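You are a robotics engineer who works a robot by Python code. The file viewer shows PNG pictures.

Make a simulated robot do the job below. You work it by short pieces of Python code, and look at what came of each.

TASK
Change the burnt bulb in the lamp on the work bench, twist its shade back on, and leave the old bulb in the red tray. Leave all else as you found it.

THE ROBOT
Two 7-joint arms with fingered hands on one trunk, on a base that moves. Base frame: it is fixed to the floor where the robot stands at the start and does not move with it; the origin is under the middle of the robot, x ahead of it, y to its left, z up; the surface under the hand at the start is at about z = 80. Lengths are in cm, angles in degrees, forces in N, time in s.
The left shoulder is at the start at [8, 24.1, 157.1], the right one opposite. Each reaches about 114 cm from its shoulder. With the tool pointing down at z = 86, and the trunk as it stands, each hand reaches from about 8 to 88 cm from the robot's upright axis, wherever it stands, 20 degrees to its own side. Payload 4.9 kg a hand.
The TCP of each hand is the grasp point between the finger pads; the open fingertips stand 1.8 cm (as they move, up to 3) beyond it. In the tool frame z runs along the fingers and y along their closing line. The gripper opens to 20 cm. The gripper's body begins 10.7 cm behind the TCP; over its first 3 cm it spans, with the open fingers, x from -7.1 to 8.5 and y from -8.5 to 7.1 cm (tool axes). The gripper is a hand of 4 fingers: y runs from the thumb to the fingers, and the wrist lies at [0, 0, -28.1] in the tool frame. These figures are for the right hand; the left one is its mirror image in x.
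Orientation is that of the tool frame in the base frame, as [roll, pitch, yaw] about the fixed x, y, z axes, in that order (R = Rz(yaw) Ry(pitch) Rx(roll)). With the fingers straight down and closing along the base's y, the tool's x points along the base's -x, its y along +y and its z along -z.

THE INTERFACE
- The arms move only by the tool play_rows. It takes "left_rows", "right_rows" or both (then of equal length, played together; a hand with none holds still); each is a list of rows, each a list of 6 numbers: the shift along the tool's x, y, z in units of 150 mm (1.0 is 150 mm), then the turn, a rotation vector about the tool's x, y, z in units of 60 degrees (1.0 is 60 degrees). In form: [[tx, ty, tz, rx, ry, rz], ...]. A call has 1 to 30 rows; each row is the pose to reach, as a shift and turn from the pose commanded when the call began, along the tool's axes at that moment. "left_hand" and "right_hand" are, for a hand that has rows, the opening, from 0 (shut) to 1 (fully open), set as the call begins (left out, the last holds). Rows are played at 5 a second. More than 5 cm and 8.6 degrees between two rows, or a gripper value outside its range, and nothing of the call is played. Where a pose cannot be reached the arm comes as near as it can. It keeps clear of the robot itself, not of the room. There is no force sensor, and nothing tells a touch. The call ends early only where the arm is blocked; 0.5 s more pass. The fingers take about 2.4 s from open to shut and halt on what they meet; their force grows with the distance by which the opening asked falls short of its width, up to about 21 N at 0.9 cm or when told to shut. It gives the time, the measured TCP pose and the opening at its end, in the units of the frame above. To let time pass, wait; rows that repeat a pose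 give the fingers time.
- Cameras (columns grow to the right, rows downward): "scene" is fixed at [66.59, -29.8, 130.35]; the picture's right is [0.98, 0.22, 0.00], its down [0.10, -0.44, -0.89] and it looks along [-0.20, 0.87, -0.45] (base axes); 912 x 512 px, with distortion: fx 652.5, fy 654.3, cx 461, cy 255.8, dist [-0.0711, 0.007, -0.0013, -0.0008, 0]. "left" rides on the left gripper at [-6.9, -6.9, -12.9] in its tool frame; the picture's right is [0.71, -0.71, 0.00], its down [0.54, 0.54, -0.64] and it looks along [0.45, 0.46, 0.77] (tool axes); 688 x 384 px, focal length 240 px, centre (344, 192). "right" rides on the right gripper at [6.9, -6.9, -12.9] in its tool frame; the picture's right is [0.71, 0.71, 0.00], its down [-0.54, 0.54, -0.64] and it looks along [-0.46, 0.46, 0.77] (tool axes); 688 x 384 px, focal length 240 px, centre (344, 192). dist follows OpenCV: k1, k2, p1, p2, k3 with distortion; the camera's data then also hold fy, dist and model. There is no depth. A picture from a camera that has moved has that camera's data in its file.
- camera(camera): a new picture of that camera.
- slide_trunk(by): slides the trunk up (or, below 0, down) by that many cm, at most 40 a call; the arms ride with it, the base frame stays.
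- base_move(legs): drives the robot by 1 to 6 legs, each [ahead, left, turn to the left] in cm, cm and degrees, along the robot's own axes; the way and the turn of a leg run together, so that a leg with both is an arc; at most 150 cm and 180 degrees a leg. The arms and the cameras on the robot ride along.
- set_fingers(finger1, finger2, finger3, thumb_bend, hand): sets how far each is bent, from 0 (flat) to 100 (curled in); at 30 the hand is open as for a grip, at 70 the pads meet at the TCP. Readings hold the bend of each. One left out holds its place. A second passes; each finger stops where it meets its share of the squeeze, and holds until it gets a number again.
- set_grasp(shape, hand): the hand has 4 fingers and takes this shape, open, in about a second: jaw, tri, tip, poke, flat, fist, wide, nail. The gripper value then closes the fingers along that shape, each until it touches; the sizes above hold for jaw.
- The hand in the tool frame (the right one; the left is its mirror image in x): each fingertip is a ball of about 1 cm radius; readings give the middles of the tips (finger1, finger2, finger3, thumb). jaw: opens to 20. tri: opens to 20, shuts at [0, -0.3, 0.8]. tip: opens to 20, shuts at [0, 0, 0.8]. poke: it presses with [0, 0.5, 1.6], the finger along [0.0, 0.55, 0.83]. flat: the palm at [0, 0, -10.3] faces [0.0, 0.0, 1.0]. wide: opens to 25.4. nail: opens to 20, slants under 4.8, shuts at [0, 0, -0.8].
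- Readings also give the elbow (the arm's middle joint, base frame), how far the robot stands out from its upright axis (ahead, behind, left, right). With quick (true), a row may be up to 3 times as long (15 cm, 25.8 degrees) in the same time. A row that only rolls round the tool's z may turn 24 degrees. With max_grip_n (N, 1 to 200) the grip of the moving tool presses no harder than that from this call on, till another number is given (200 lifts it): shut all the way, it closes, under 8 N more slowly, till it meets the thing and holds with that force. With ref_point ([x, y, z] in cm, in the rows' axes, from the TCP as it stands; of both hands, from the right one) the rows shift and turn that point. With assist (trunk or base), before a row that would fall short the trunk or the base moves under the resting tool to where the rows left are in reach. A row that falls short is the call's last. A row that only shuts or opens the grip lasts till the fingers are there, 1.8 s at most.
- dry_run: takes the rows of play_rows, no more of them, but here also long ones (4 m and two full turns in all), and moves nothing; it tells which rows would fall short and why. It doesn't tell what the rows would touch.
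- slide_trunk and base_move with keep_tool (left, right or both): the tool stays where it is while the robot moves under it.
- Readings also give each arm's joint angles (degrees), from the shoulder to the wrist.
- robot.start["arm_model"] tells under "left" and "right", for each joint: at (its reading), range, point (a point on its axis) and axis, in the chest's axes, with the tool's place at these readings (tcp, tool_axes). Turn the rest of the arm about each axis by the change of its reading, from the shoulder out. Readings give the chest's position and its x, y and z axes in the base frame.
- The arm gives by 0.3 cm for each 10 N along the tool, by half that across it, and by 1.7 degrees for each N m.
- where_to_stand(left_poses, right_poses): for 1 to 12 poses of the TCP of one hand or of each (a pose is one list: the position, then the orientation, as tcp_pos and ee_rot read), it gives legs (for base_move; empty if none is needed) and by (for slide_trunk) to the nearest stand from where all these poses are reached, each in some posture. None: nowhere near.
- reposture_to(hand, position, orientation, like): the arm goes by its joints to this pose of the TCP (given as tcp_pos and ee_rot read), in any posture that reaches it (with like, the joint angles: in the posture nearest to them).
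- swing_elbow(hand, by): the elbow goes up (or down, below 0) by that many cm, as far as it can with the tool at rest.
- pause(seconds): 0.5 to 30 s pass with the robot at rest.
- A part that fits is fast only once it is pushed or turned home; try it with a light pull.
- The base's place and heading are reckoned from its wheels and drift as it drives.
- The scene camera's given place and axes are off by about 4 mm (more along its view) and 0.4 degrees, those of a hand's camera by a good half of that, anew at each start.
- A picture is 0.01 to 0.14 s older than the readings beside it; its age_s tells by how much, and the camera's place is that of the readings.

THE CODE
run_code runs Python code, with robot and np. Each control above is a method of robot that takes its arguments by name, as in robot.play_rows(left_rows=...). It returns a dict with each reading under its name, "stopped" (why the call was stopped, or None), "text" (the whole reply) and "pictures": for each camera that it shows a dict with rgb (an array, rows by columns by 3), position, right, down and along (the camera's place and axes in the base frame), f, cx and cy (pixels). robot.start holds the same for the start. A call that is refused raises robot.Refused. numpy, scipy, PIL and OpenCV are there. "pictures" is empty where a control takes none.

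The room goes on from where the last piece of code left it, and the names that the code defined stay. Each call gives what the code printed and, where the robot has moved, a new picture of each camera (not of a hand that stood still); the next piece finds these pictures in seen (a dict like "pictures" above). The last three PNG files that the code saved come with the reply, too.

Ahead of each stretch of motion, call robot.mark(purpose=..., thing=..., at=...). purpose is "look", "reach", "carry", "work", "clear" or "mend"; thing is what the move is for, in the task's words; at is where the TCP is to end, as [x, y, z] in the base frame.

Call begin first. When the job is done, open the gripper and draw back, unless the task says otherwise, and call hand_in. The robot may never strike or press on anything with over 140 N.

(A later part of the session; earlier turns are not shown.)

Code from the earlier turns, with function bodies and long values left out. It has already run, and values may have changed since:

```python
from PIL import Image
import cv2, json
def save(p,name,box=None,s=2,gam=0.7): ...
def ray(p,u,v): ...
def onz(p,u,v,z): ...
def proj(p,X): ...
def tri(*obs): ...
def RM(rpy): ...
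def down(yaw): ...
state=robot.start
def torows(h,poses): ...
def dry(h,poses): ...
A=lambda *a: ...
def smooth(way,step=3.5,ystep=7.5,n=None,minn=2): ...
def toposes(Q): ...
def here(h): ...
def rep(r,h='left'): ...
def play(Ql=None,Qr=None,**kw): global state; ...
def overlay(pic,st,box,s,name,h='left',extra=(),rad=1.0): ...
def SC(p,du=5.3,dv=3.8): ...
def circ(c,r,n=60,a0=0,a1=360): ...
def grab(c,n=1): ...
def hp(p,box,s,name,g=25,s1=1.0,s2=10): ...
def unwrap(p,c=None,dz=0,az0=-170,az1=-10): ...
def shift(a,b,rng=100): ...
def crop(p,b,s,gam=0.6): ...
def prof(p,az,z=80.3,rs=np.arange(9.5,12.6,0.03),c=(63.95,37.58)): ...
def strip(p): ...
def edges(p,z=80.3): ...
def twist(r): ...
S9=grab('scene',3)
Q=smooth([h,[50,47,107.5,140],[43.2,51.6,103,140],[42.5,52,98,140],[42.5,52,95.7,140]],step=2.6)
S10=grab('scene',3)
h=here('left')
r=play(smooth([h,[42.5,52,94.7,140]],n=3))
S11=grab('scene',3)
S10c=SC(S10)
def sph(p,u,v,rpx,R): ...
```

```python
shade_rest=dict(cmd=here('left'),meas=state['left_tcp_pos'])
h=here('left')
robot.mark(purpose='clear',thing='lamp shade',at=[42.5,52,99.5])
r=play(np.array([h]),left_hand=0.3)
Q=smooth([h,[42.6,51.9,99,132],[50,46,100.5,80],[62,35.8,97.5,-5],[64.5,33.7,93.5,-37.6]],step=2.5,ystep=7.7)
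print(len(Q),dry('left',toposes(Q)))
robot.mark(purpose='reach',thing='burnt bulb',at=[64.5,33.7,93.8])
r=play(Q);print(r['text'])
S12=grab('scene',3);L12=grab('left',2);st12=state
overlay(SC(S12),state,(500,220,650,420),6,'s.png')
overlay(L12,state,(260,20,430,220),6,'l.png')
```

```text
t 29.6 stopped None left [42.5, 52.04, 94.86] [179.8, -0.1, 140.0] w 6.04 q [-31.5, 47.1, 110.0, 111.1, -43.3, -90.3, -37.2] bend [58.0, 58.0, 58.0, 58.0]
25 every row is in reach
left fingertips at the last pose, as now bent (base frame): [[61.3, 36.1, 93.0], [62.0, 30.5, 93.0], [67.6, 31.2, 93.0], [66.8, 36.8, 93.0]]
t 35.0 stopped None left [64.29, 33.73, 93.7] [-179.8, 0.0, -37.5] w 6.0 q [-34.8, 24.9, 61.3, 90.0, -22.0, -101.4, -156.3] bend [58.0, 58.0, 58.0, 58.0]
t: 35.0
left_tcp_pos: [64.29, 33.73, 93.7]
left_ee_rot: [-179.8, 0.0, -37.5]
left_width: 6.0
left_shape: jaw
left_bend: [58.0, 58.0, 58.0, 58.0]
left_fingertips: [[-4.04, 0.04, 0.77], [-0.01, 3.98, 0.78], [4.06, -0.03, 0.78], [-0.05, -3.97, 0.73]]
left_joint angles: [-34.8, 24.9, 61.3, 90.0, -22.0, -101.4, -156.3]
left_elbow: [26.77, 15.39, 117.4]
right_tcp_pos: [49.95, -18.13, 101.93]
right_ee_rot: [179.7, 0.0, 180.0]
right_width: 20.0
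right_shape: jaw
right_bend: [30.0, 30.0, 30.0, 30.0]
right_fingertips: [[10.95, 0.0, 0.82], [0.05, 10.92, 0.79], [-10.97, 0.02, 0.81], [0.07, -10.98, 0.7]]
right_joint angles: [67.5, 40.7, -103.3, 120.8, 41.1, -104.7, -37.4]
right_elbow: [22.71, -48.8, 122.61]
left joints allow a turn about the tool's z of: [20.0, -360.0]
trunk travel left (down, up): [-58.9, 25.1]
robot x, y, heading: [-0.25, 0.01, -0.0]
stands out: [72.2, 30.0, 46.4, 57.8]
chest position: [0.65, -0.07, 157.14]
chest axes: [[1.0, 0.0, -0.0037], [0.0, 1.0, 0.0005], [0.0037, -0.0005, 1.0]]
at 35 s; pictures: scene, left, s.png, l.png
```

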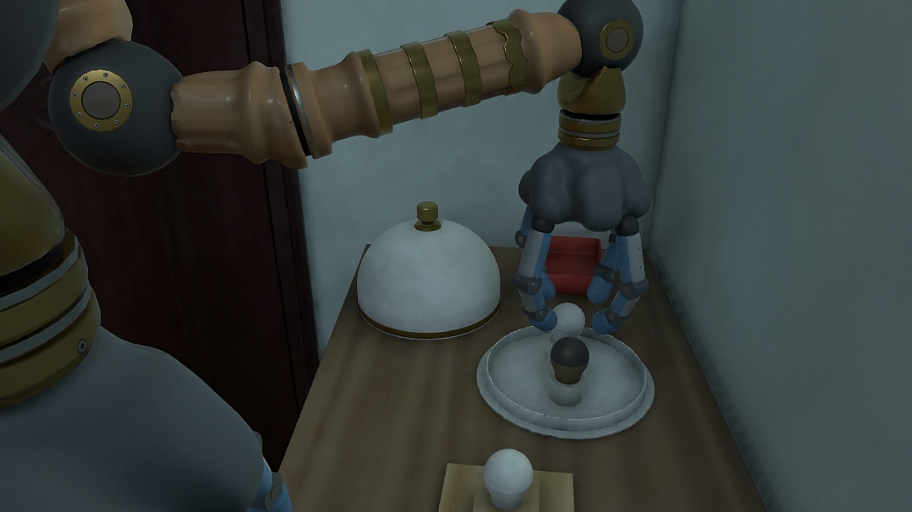

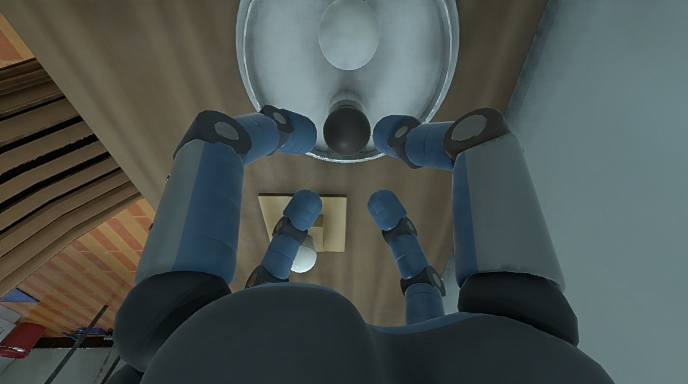

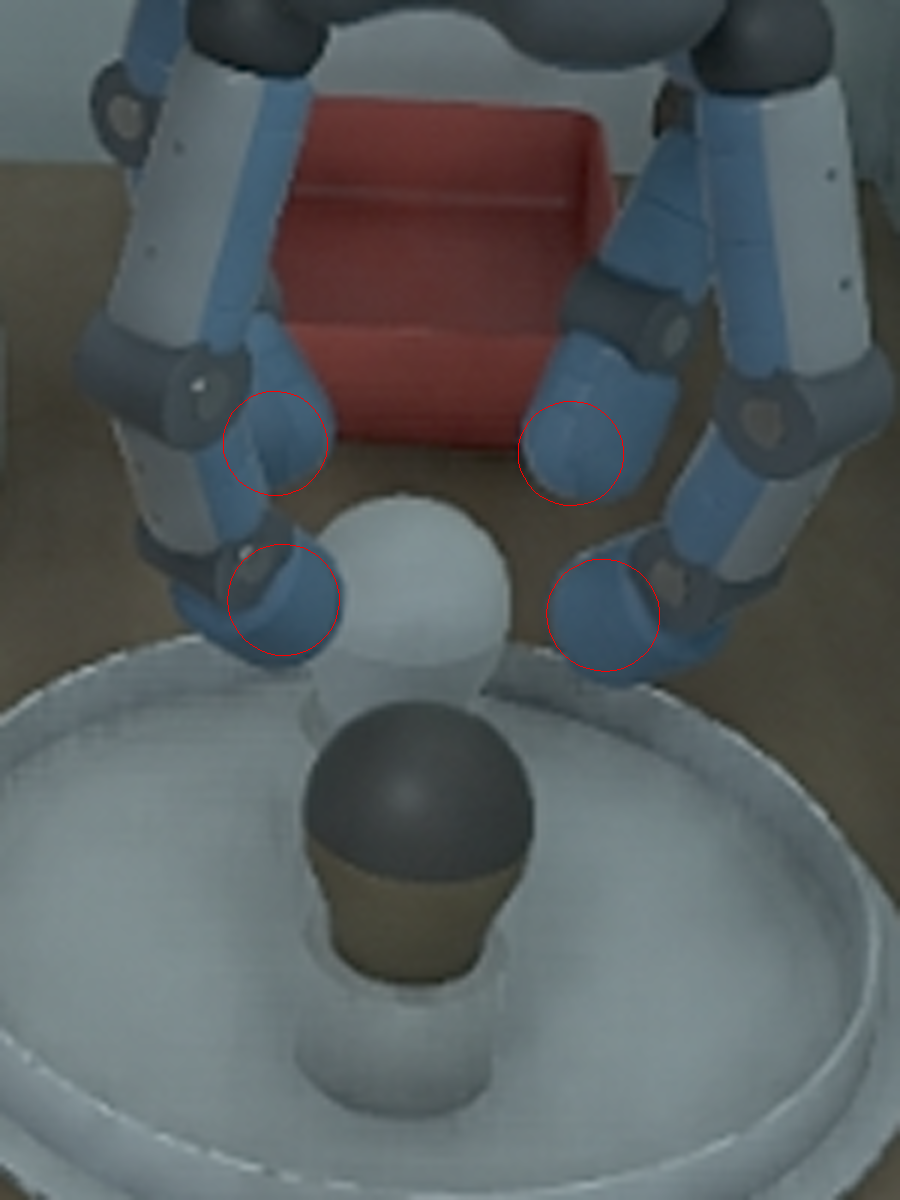

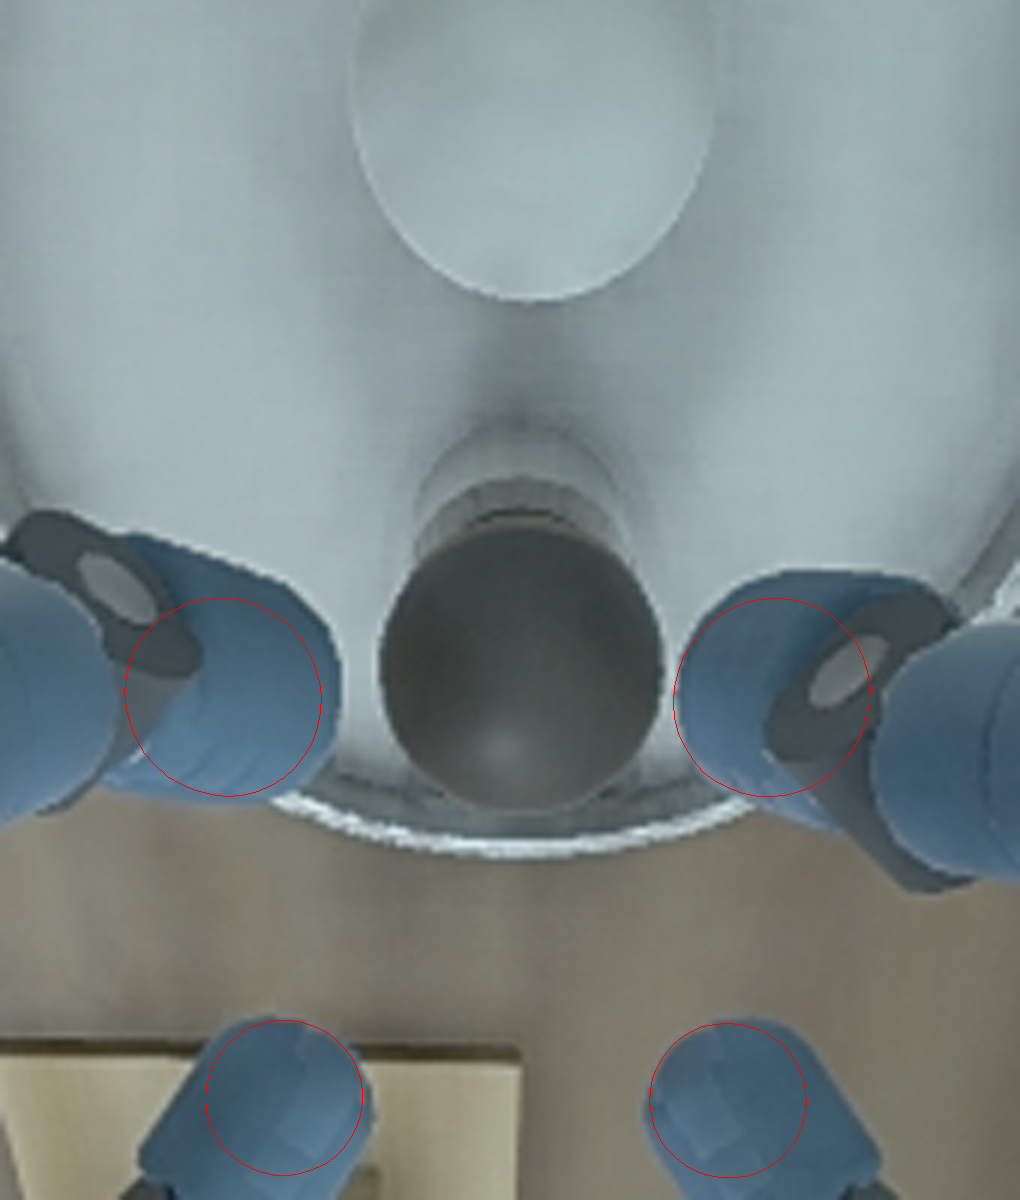

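```python
def cone(p,pts):
    D=np.array([ray(p,*q)[1] for q in pts]);a=np.linalg.lstsq(D,np.ones(len(D)),rcond=None)[0];n=np.linalg.norm(a)
    return np.array(p['position'],float),a/n,np.arccos(1/n)
def meet(*cs):
    A_=np.zeros((3,3));b_=np.zeros(3)
    for o,d,_ in cs: M=np.eye(3)-np.outer(d,d);A_+=M;b_+=M@o
    X=np.linalg.solve(A_,b_)
    return X,[round(float(np.linalg.norm(np.cross(X-o,d))),2) for o,d,_ in cs],[round(float(np.linalg.norm(X-o)*np.sin(a)),2) for o,d,a in cs]
def px(box,s,pts): return [(box[0]+u/s,box[1]+v/s) for u,v in pts]
cs=cone(SC(S12),px((500,220),6,[(304,815),(419,701),(535,815),(338,733),(501,735)]))
cl=cone(L12,px((260,20),6,[(380,668),(665,668),(522,816),(522,527)]))
print('burnt',meet(cs,cl))
cs2=cone(SC(S11),px((320,200),4,[(918,481),(989,409),(1060,481)]))
cl2=cone(L12,px((260,20),6,[(351,85),(715,85),(530,302),(400,230),(665,230)]))
print('good',meet(cs2,cl2))
# finger joints: intersect scene rays with the finger's vertical plane
p,R=np.array(st12['left_tcp_pos']),RM(st12['left_ee_rot'])
def fj(u,v,tip):
    e=R.apply(np.array(tip)*[1,1,0]);e/=np.linalg.norm(e);n=np.cross(e,[0,0,1]);o,d=ray(SC(S12),500+u/6,220+v/6)
    X=o+d*((p-o)@n)/(d@n);return np.round([(X-p)@e,X[2]-p[2]],2)
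for t in st12['left_fingertips']: print(t,(proj(SC(S12),p+R.apply(t))-[500,220])*6)
print('front-left finger: distal',fj(212,560,[0,1,0]),'middle',fj(162,378,[0,1,0]))
print('front-right finger: distal',fj(710,570,[1,0,0]),'middle',fj(808,408,[1,0,0]))
print('socket top',tri((SC(S12),500+404/6,220+937/6),(L12,260+522/6,20+575/6)))
```

```text
burnt (array([64.55, 33.7 , 86.46]), [0.04, 0.04], [2.22, 2.13])
good (array([63.61, 41.05, 86.77]), [0.08, 0.08], [2.22, 2.1])
[-4.04, 0.04, 0.77] [[275.18 443.48]]
[-0.01, 3.98, 0.78] [[283.55 599.75]]
[4.06, -0.03, 0.78] [[603.29 615.11]]
[-0.05, -3.97, 0.73] [[570.74 453.67]]
front-left finger: distal [5.92 0.81] middle [7.38 4.96]
front-right finger: distal [6.23 1.2 ] middle [7.77 5.06]
socket top (array([64.5 , 33.98, 83.35]), [0.08, 0.08])
at 35 s; pictures: none, as the robot has not moved
```

```python
h=here('left')
robot.mark(purpose='reach',thing='burnt bulb',at=[64.5,33.7,88.05])
r=play(smooth([h,[64.62,33.68,87.85,-37.6]],step=1.8))
r=play(np.array([here('left')]),left_hand=0.0,max_grip_n=14)
print(r['left_fingertips'],twist(r))
S13=grab('scene',3);L13=grab('left',2);st13=state
save(S13,'s.png',(500,260,650,420),7,0.6)
save(L13,'l.png',(240,20,450,260),5,0.7)
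```

```text
t 36.2 stopped None left [64.52, 33.72, 88.36] [-179.9, 0.1, -37.5] w 6.0 q [-33.8, 24.0, 61.7, 83.0, -21.0, -94.5, -154.9] bend [58.0, 58.0, 58.0, 58.0]
t 37.9 stopped None left [64.49, 33.7, 88.36] [-179.8, 0.1, -37.5] w 3.11 q [-33.9, 24.0, 61.7, 83.1, -21.0, -94.4, -154.9] bend [64.0, 64.0, 64.0, 64.0]
[[-2.49, -0.07, 0.82], [-0.07, 2.48, 0.72], [2.53, 0.04, 0.74], [-0.03, -2.46, 0.8]] [ 1.61  1.62  0.91 -0.7 ]
at 38 s; pictures: scene, left, s.png, l.png
```

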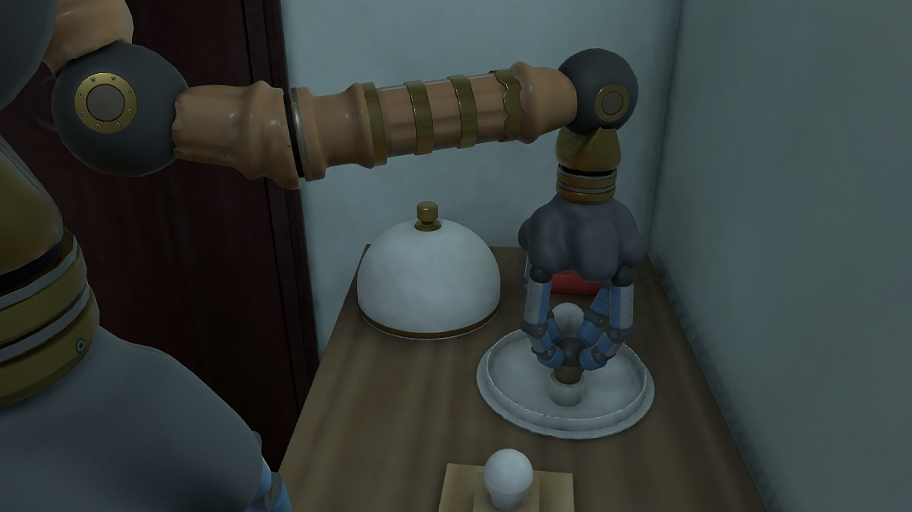

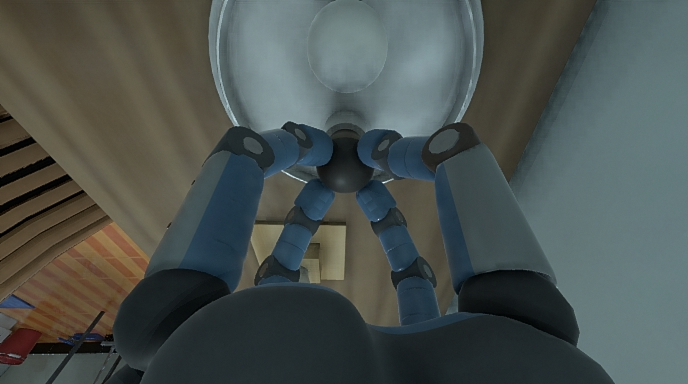

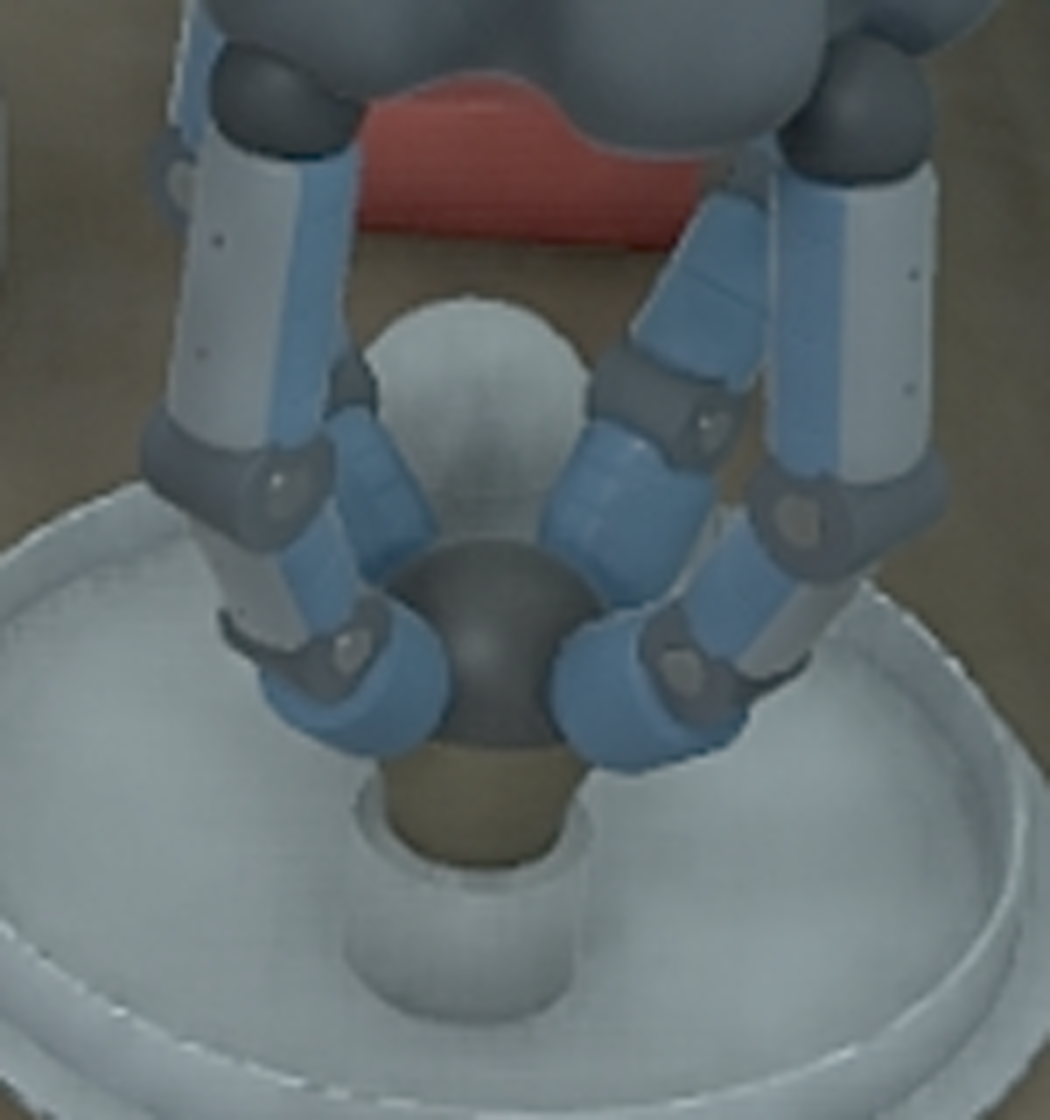

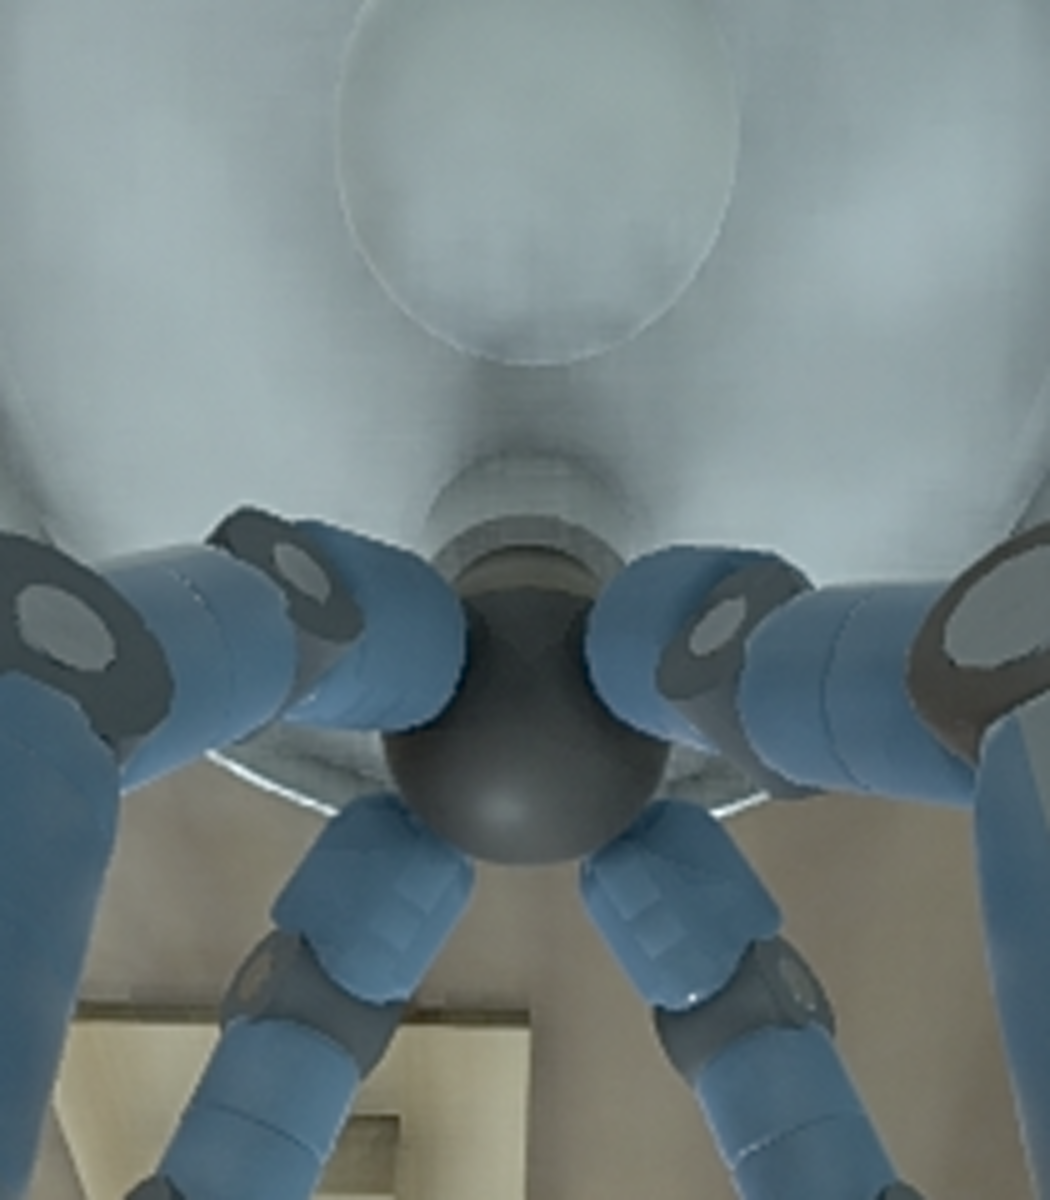

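```python
p,R=np.array(st13['left_tcp_pos']),RM(st13['left_ee_rot'])
def fj(u,v,tip):
    e=R.apply(np.array(tip)*[1,1,0]);e/=np.linalg.norm(e);n=np.cross(e,[0,0,1]);o,d=ray(SC(S13),500+u/7,260+v/7)
    X=o+d*((p-o)@n)/(d@n);return np.round([(X-p)@e,X[2]-p[2]],2)
print('FL distal',fj(292,645,[0,1,0]),'middle',fj(228,480,[0,1,0]))
print('FR distal',fj(738,668,[1,0,0]),'middle',fj(860,508,[1,0,0]))
print('BR distal',fj(660,408,[0,-1,0]))
print('FR cap lower edge',fj(745,735,[1,0,0]),fj(640,770,[1,0,0]))
cl3=cone(L13,px((240,20),5,[(335,130),(740,130),(540,366),(375,0),(700,0),(395,295),(680,295)]))
print('good',meet(cs2,cl3))
def sil(p,c,R):
    d=np.array(c)-p['position'];D=np.linalg.norm(d);d/=D;a=np.cross(d,[0.3,0.2,1]);a/=np.linalg.norm(a);b=np.cross(d,a)
    k=R*D/np.sqrt(D*D-R*R);return np.array([c+k*(np.cos(t)*a+np.sin(t)*b) for t in np.linspace(0,6.283,60)])
ex=lambda p:[sil(p,[64.53,33.7,86.46],2.17),sil(p,[63.53,41.45,86.46],2.17)]
overlay(L13,st13,(240,0,450,240),5,'l.png',extra=ex(L13))
overlay(L12,st12,(240,0,450,240),5,'l2.png',extra=ex(L12))
overlay(SC(S13),st13,(500,260,650,420),7,'s.png',extra=ex(S13))
```

```text
FL distal [4.83 0.79] middle [6.48 4.54]
FR distal [4.98 0.84] middle [6.81 4.71]
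BR distal [3.87 1.68]
FR cap lower edge [ 5.26 -0.28] [ 3.32 -2.04]
good (array([63.63, 41.  , 86.8 ]), [0.09, 0.09], [2.21, 2.06])
at 38 s; pictures: l.png, l2.png, s.png
```

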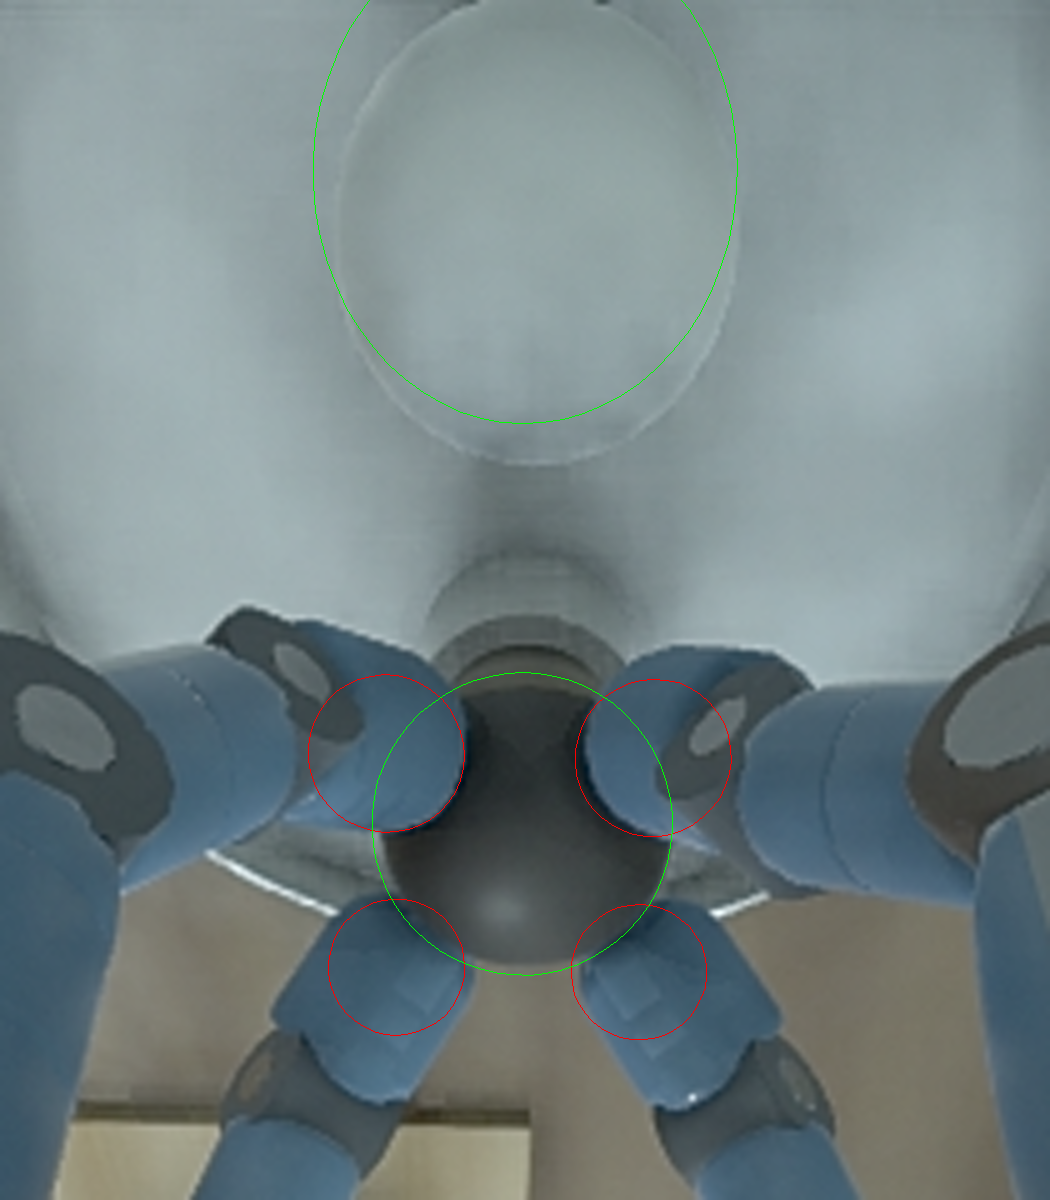

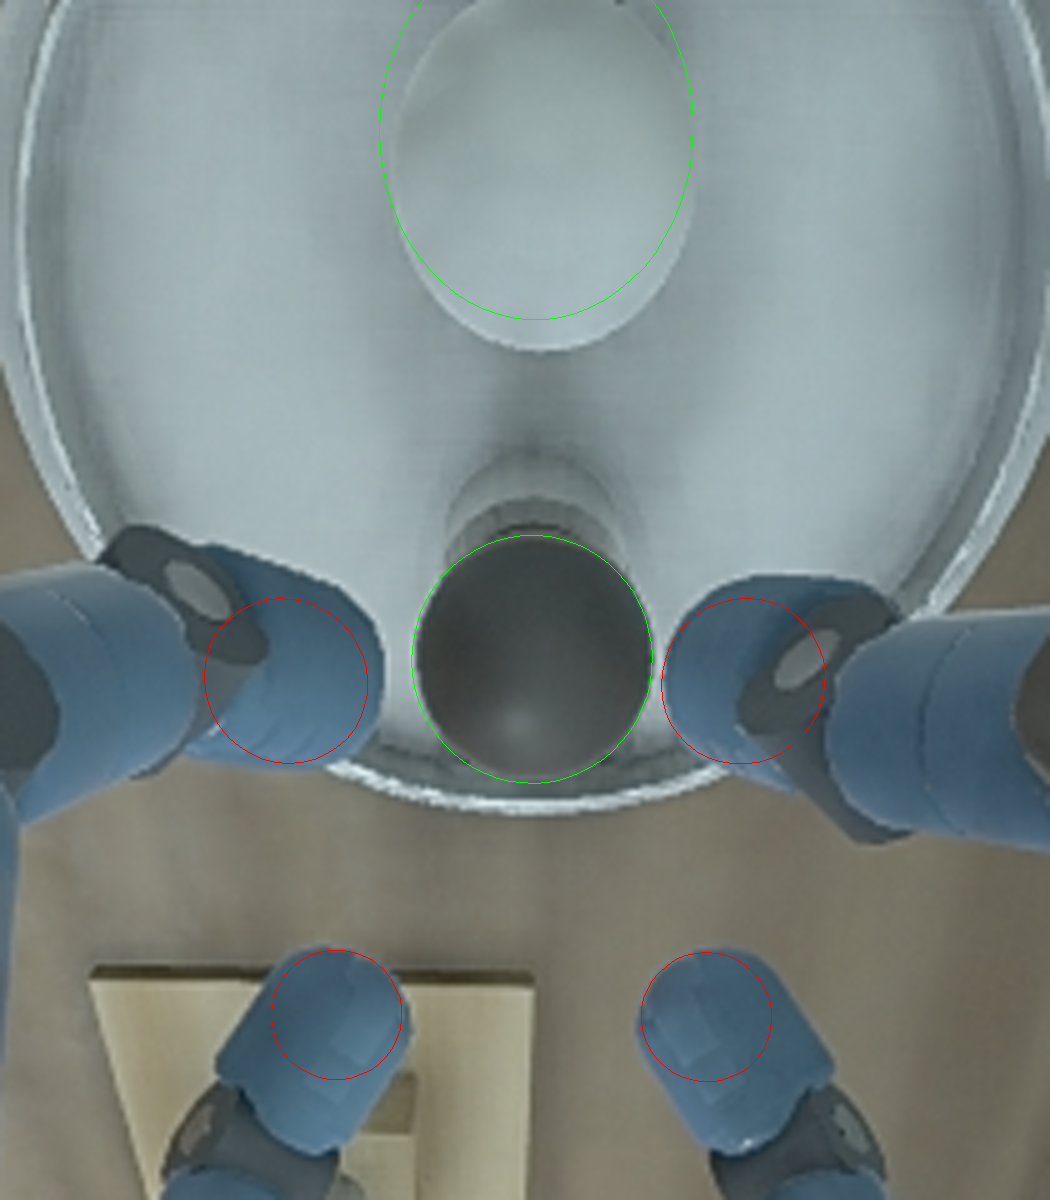

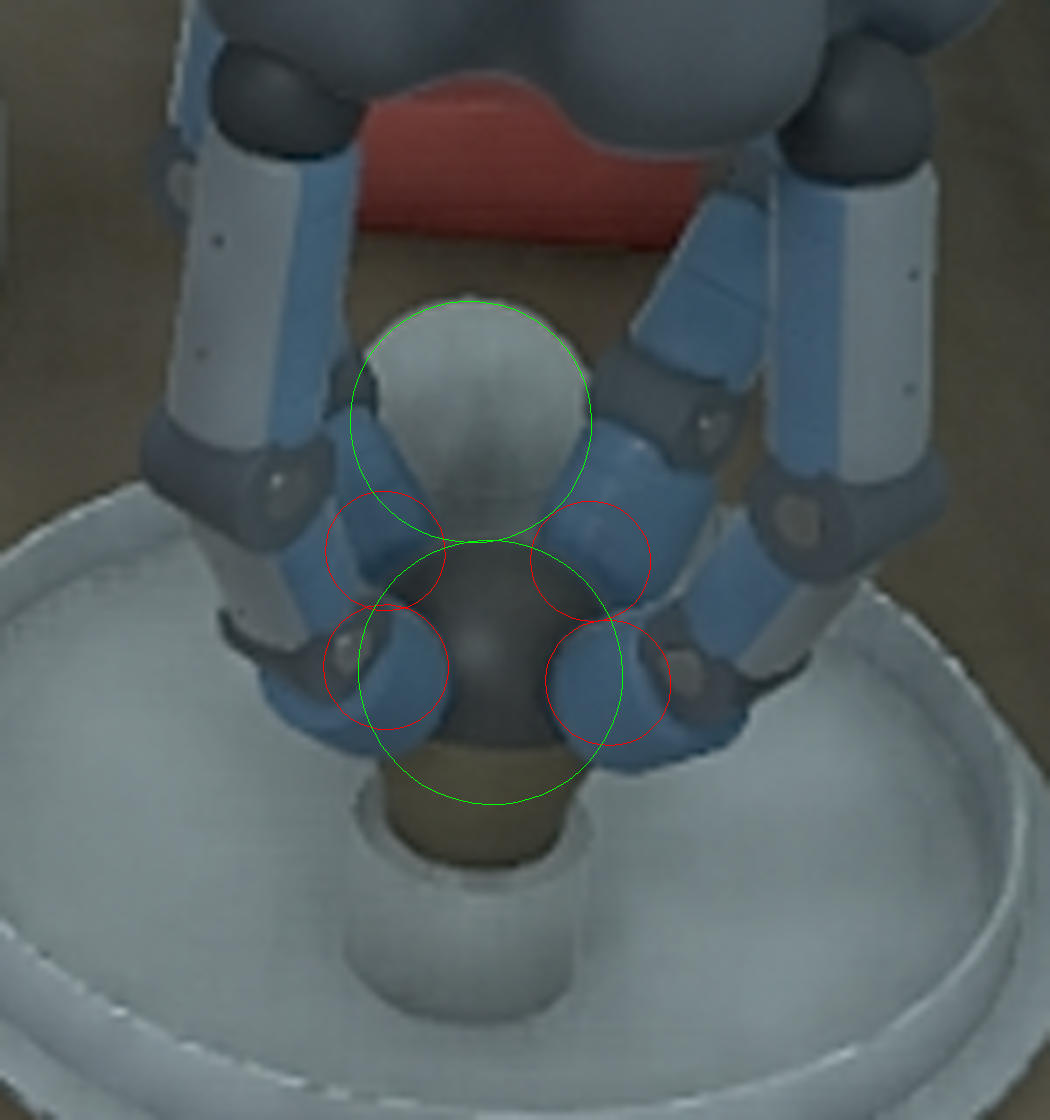

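```python
def track(a,b_,box):
    """subpixel shift of a patch from picture a to b_"""
    ga=a['rgb'].astype(np.float32).mean(2);gb=b_['rgb'].astype(np.float32).mean(2)
    T=ga[box[1]:box[3],box[0]:box[2]];W=np.array([[1,0,box[0]],[0,1,box[1]]],np.float32)
    try:
        cc,W=cv2.findTransformECC(T,gb,W,cv2.MOTION_TRANSLATION,(3,100,1e-6),None,1)
    except Exception as e: return None
    return np.round([W[0,2]-box[0],W[1,2]-box[1],cc],2)
def lampmove(a,b_): print('base L',track(a,b_,(470,360,500,410)),'R',track(a,b_,(635,365,660,415)),'front',track(a,b_,(540,415,610,445)),'socket',track(a,b_,(546,388,588,410)),'neck',track(a,b_,(558,374,578,386)))
robot.mark(purpose='work',thing='burnt bulb',at=[64.5,33.7,88.4])
h=here('left')
r=play(smooth([h,[h[0],h[1],h[2]+0.02,-12.6]],ystep=7));print(twist(r))
S14=grab('scene',2);lampmove(S13,S14)
Image.fromarray(np.hstack([crop(S13,(520,290,620,420),7),crop(S14,(520,290,620,420),7)])).save('s.png')
```

```text
t 39.3 stopped None left [64.61, 33.71, 88.28] [-179.8, 0.2, -12.8] w 3.0 q [-36.6, 27.2, 68.1, 82.6, -25.2, -93.1, -133.3] bend [64.0, 65.0, 65.0, 64.0]
[ 2.6   3.91  2.52 -0.25]
base L [ 0.01 -0.06  1.  ] R [-0.02 -0.    0.99] front [-0.01 -0.    1.  ] socket [-0.14  0.01  0.99] neck [-0.01 -0.12  0.99]
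at 39 s; pictures: scene, left, s.png
```

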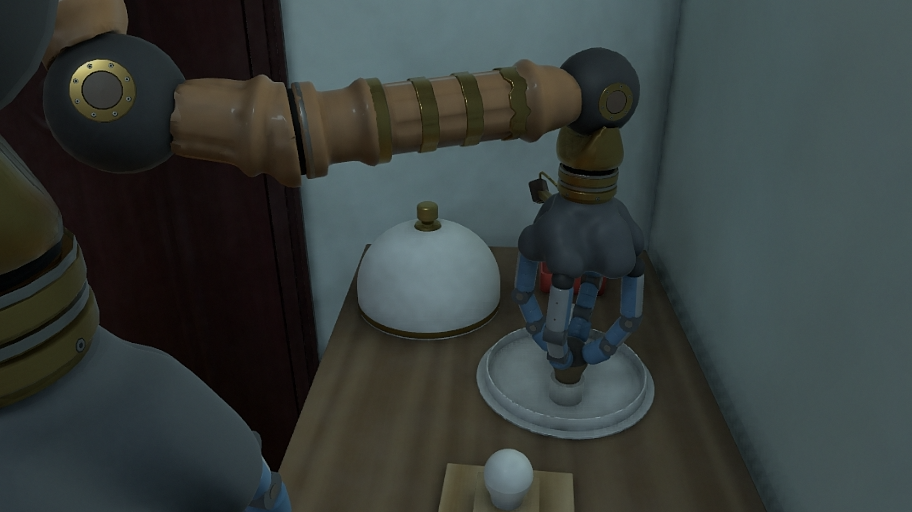

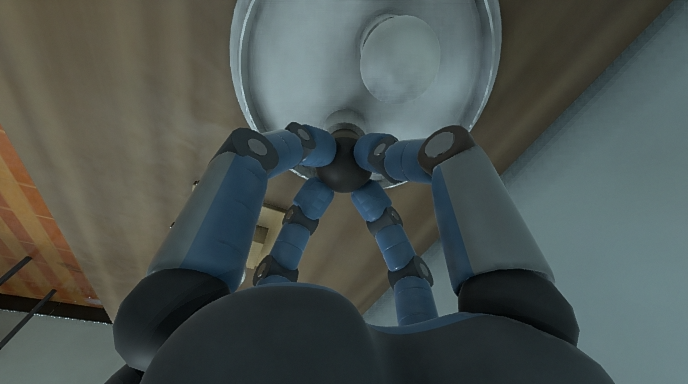

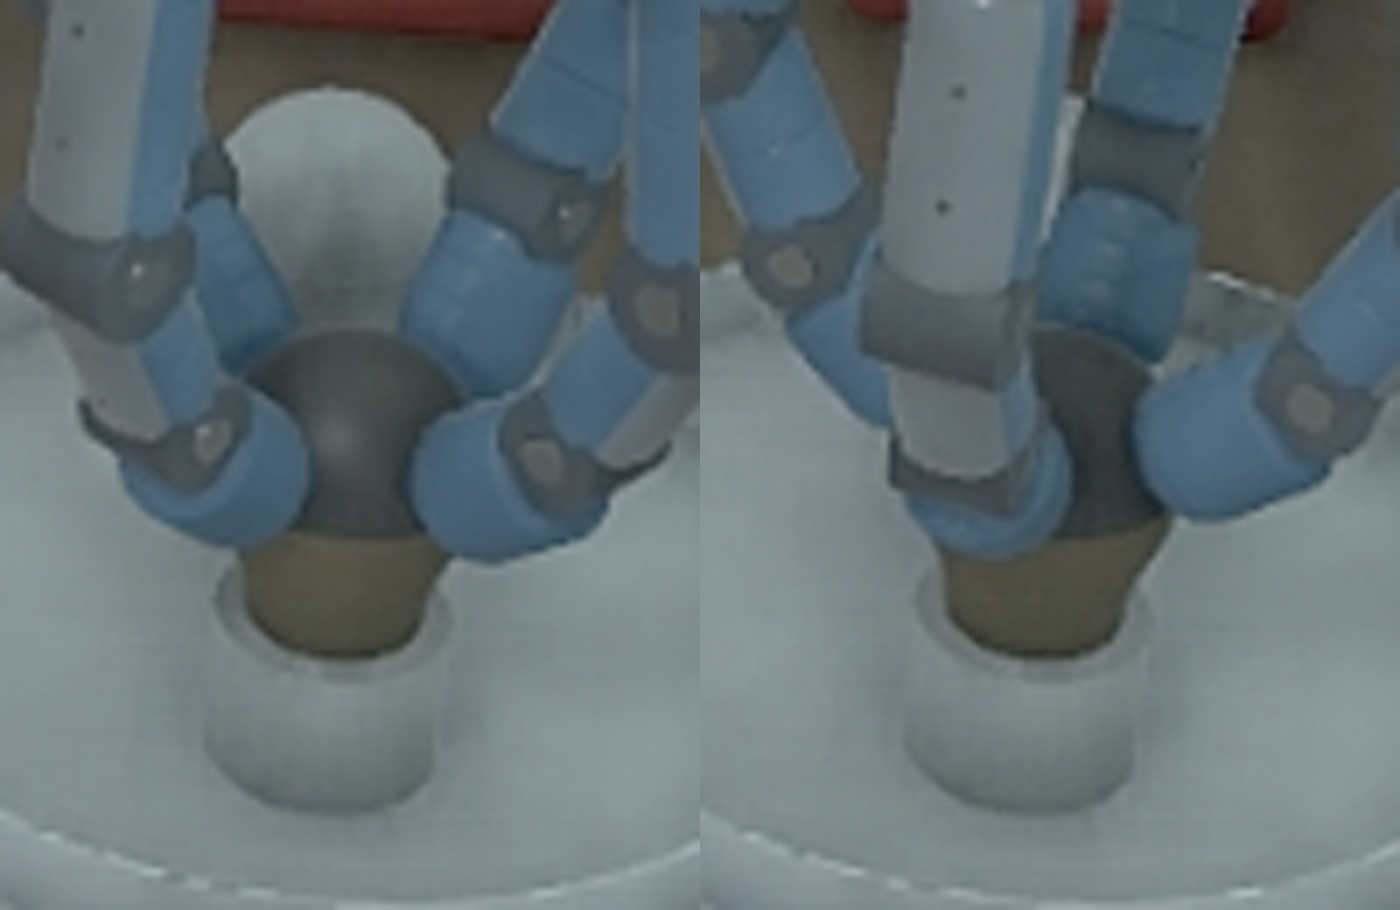

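```python
h=here('left')
r=play(smooth([h,[64.57,33.68,h[2]+0.14,142.4]],ystep=14));print(twist(r))
S15=grab('scene',2);lampmove(S13,S15)
Image.fromarray(np.hstack([crop(S13,(520,290,620,420),7),crop(S15,(520,290,620,420),7)])).save('s.png')
```

```text
t 42.2 stopped None left [64.56, 33.67, 88.53] [179.8, -0.1, 142.2] w 3.04 q [-40.7, 51.4, 101.3, 83.3, -51.9, -76.7, 1.0] bend [65.0, 65.0, 65.0, 64.0]
[-2.58 -2.1   0.    0.26]
base L [0.11 0.07 0.99] R [0.08 0.05 1.  ] front [0.08 0.05 1.  ] socket [0.03 0.01 0.99] neck [ 0.1  -0.87  0.98]
at 42 s; pictures: scene, left, s.png
```

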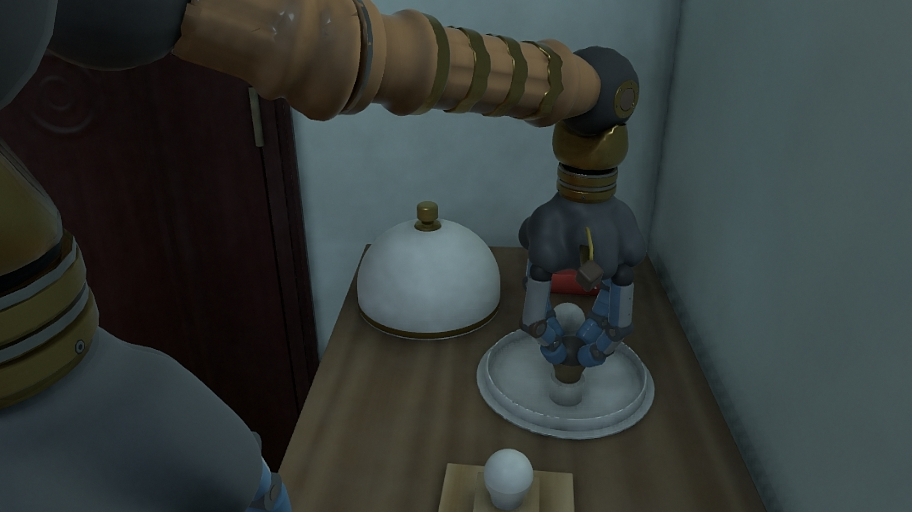

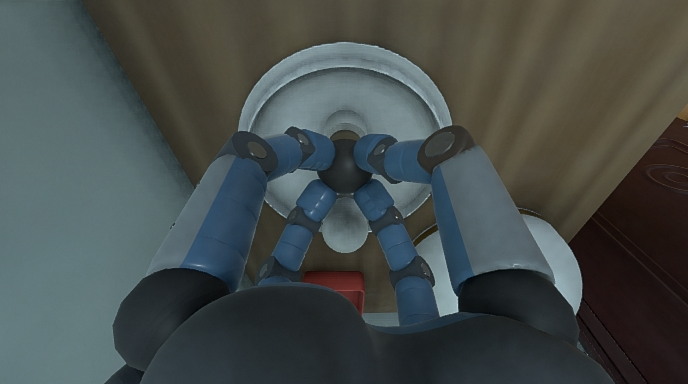

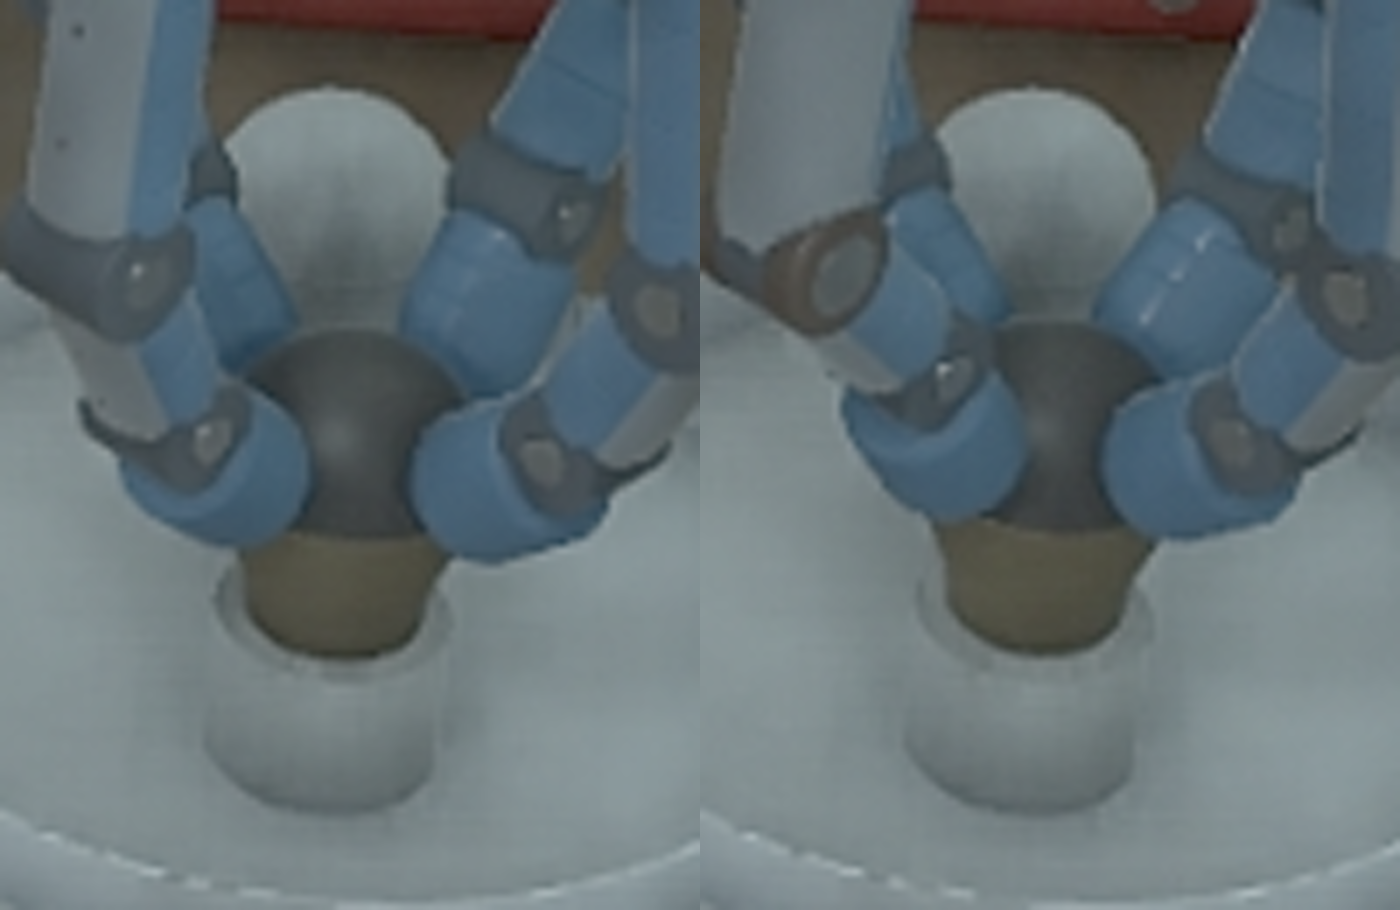

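```python
h=here('left')
Q=smooth([h,[64.55,33.68,h[2]+0.35,322.4]],ystep=16)
t=dry('left',toposes(Q));print(t)
if not t.startswith('every'):
    Q=smooth([h,[64.55,33.68,h[2]+0.35,300]],ystep=16);print(dry('left',toposes(Q)))
r=play(Q);print(twist(r),r['left_fingertips'])
S16=grab('scene',2);lampmove(S13,S16)
Image.fromarray(np.hstack([crop(S13,(520,290,620,420),7),crop(S16,(520,290,620,420),7)])).save('s.png')
```

```text
every row is in reach
left fingertips at the last pose, as now bent (base frame): [[62.7, 34.9, 87.8], [63.2, 31.7, 87.9], [66.4, 32.2, 87.8], [65.9, 35.4, 87.9]]
t 45.1 stopped None left [64.51, 33.8, 88.76] [-179.6, -0.3, -37.4] w 2.89 q [-30.5, 72.8, 124.8, 84.0, -72.6, -54.7, 167.9] bend [65.0, 65.0, 65.0, 64.0]
[-2.92  3.32  3.09  0.26] [[-2.35, 0.12, 0.85], [-0.14, 2.41, 0.74], [2.22, 0.12, 0.83], [0.01, -2.2, 0.76]]
base L [0.06 0.02 1.  ] R [0.04 0.07 1.  ] front [-0.01  0.09  1.  ] socket [-0.02 -0.02  0.99] neck [ 0.05 -1.08  0.94]
at 45 s; pictures: scene, left, s.png
```

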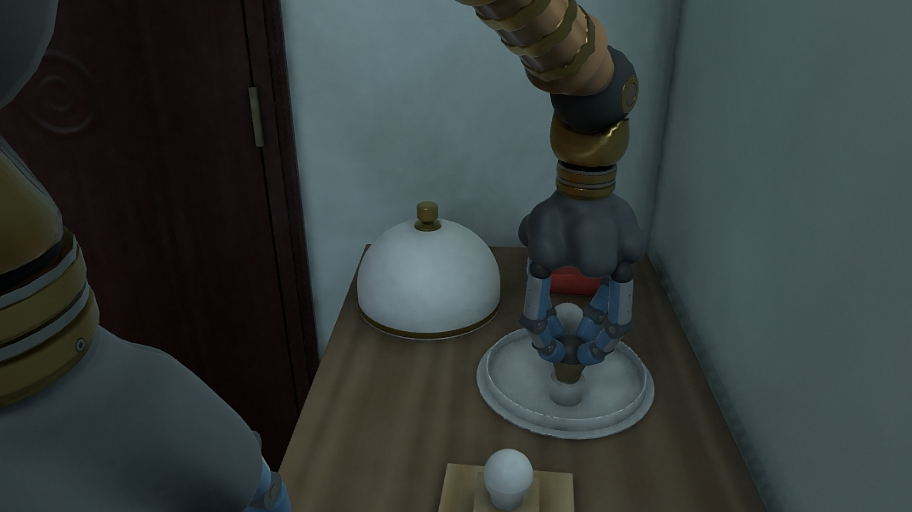

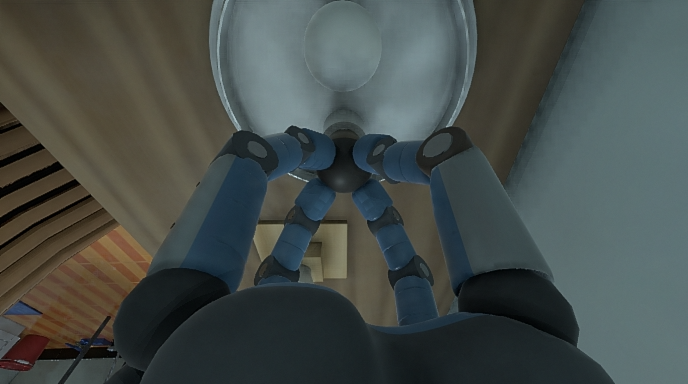

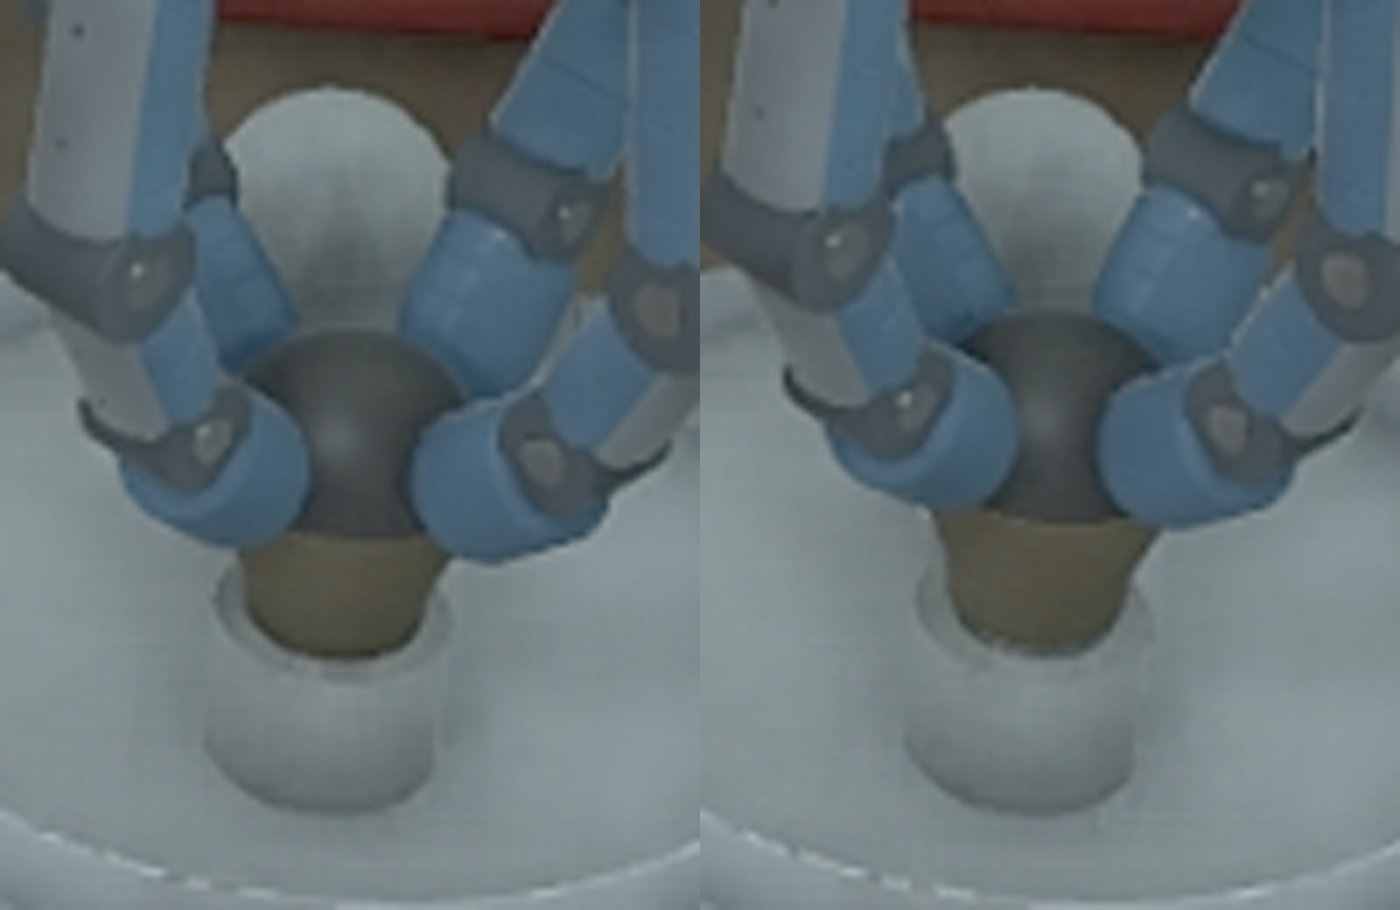

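```python
h=here('left')
r=play(smooth([h,[h[0],h[1],h[2]+0.35,h[3]]],n=2));print(twist(r),r['left_fingertips'],r['left_elbow'])
S17=grab('scene',2);lampmove(S16,S17);print('seam',track(S16,S17,(563,358,576,372)),'top',track(S16,S17,(563,331,577,340)))
Image.fromarray(np.hstack([crop(S16,(520,290,620,420),7),crop(S17,(520,290,620,420),7)])).save('s.png')
```

```text
t 45.6 stopped None left [64.46, 33.75, 88.8] [-179.6, -0.2, -37.5] w 2.89 q [-30.7, 72.9, 124.8, 84.3, -72.4, -54.8, 167.6] bend [65.0, 65.0, 65.0, 64.0]
[-5.08 -0.48  3.09  0.26] [[-2.25, 0.2, 0.79], [0.02, 2.37, 0.65], [2.22, 0.12, 0.83], [0.01, -2.2, 0.76]] [46.09, 5.59, 141.84]
base L [-0.22  0.25  0.99] R [-0.13  0.19  1.  ] front [-0.48  0.15  0.99] socket [-0.4   0.25  0.99] neck [-0.26  0.08  0.99]
seam [0.15 0.17 0.97] top [-0.47  0.25  0.98]
at 46 s; pictures: scene, s.png
```

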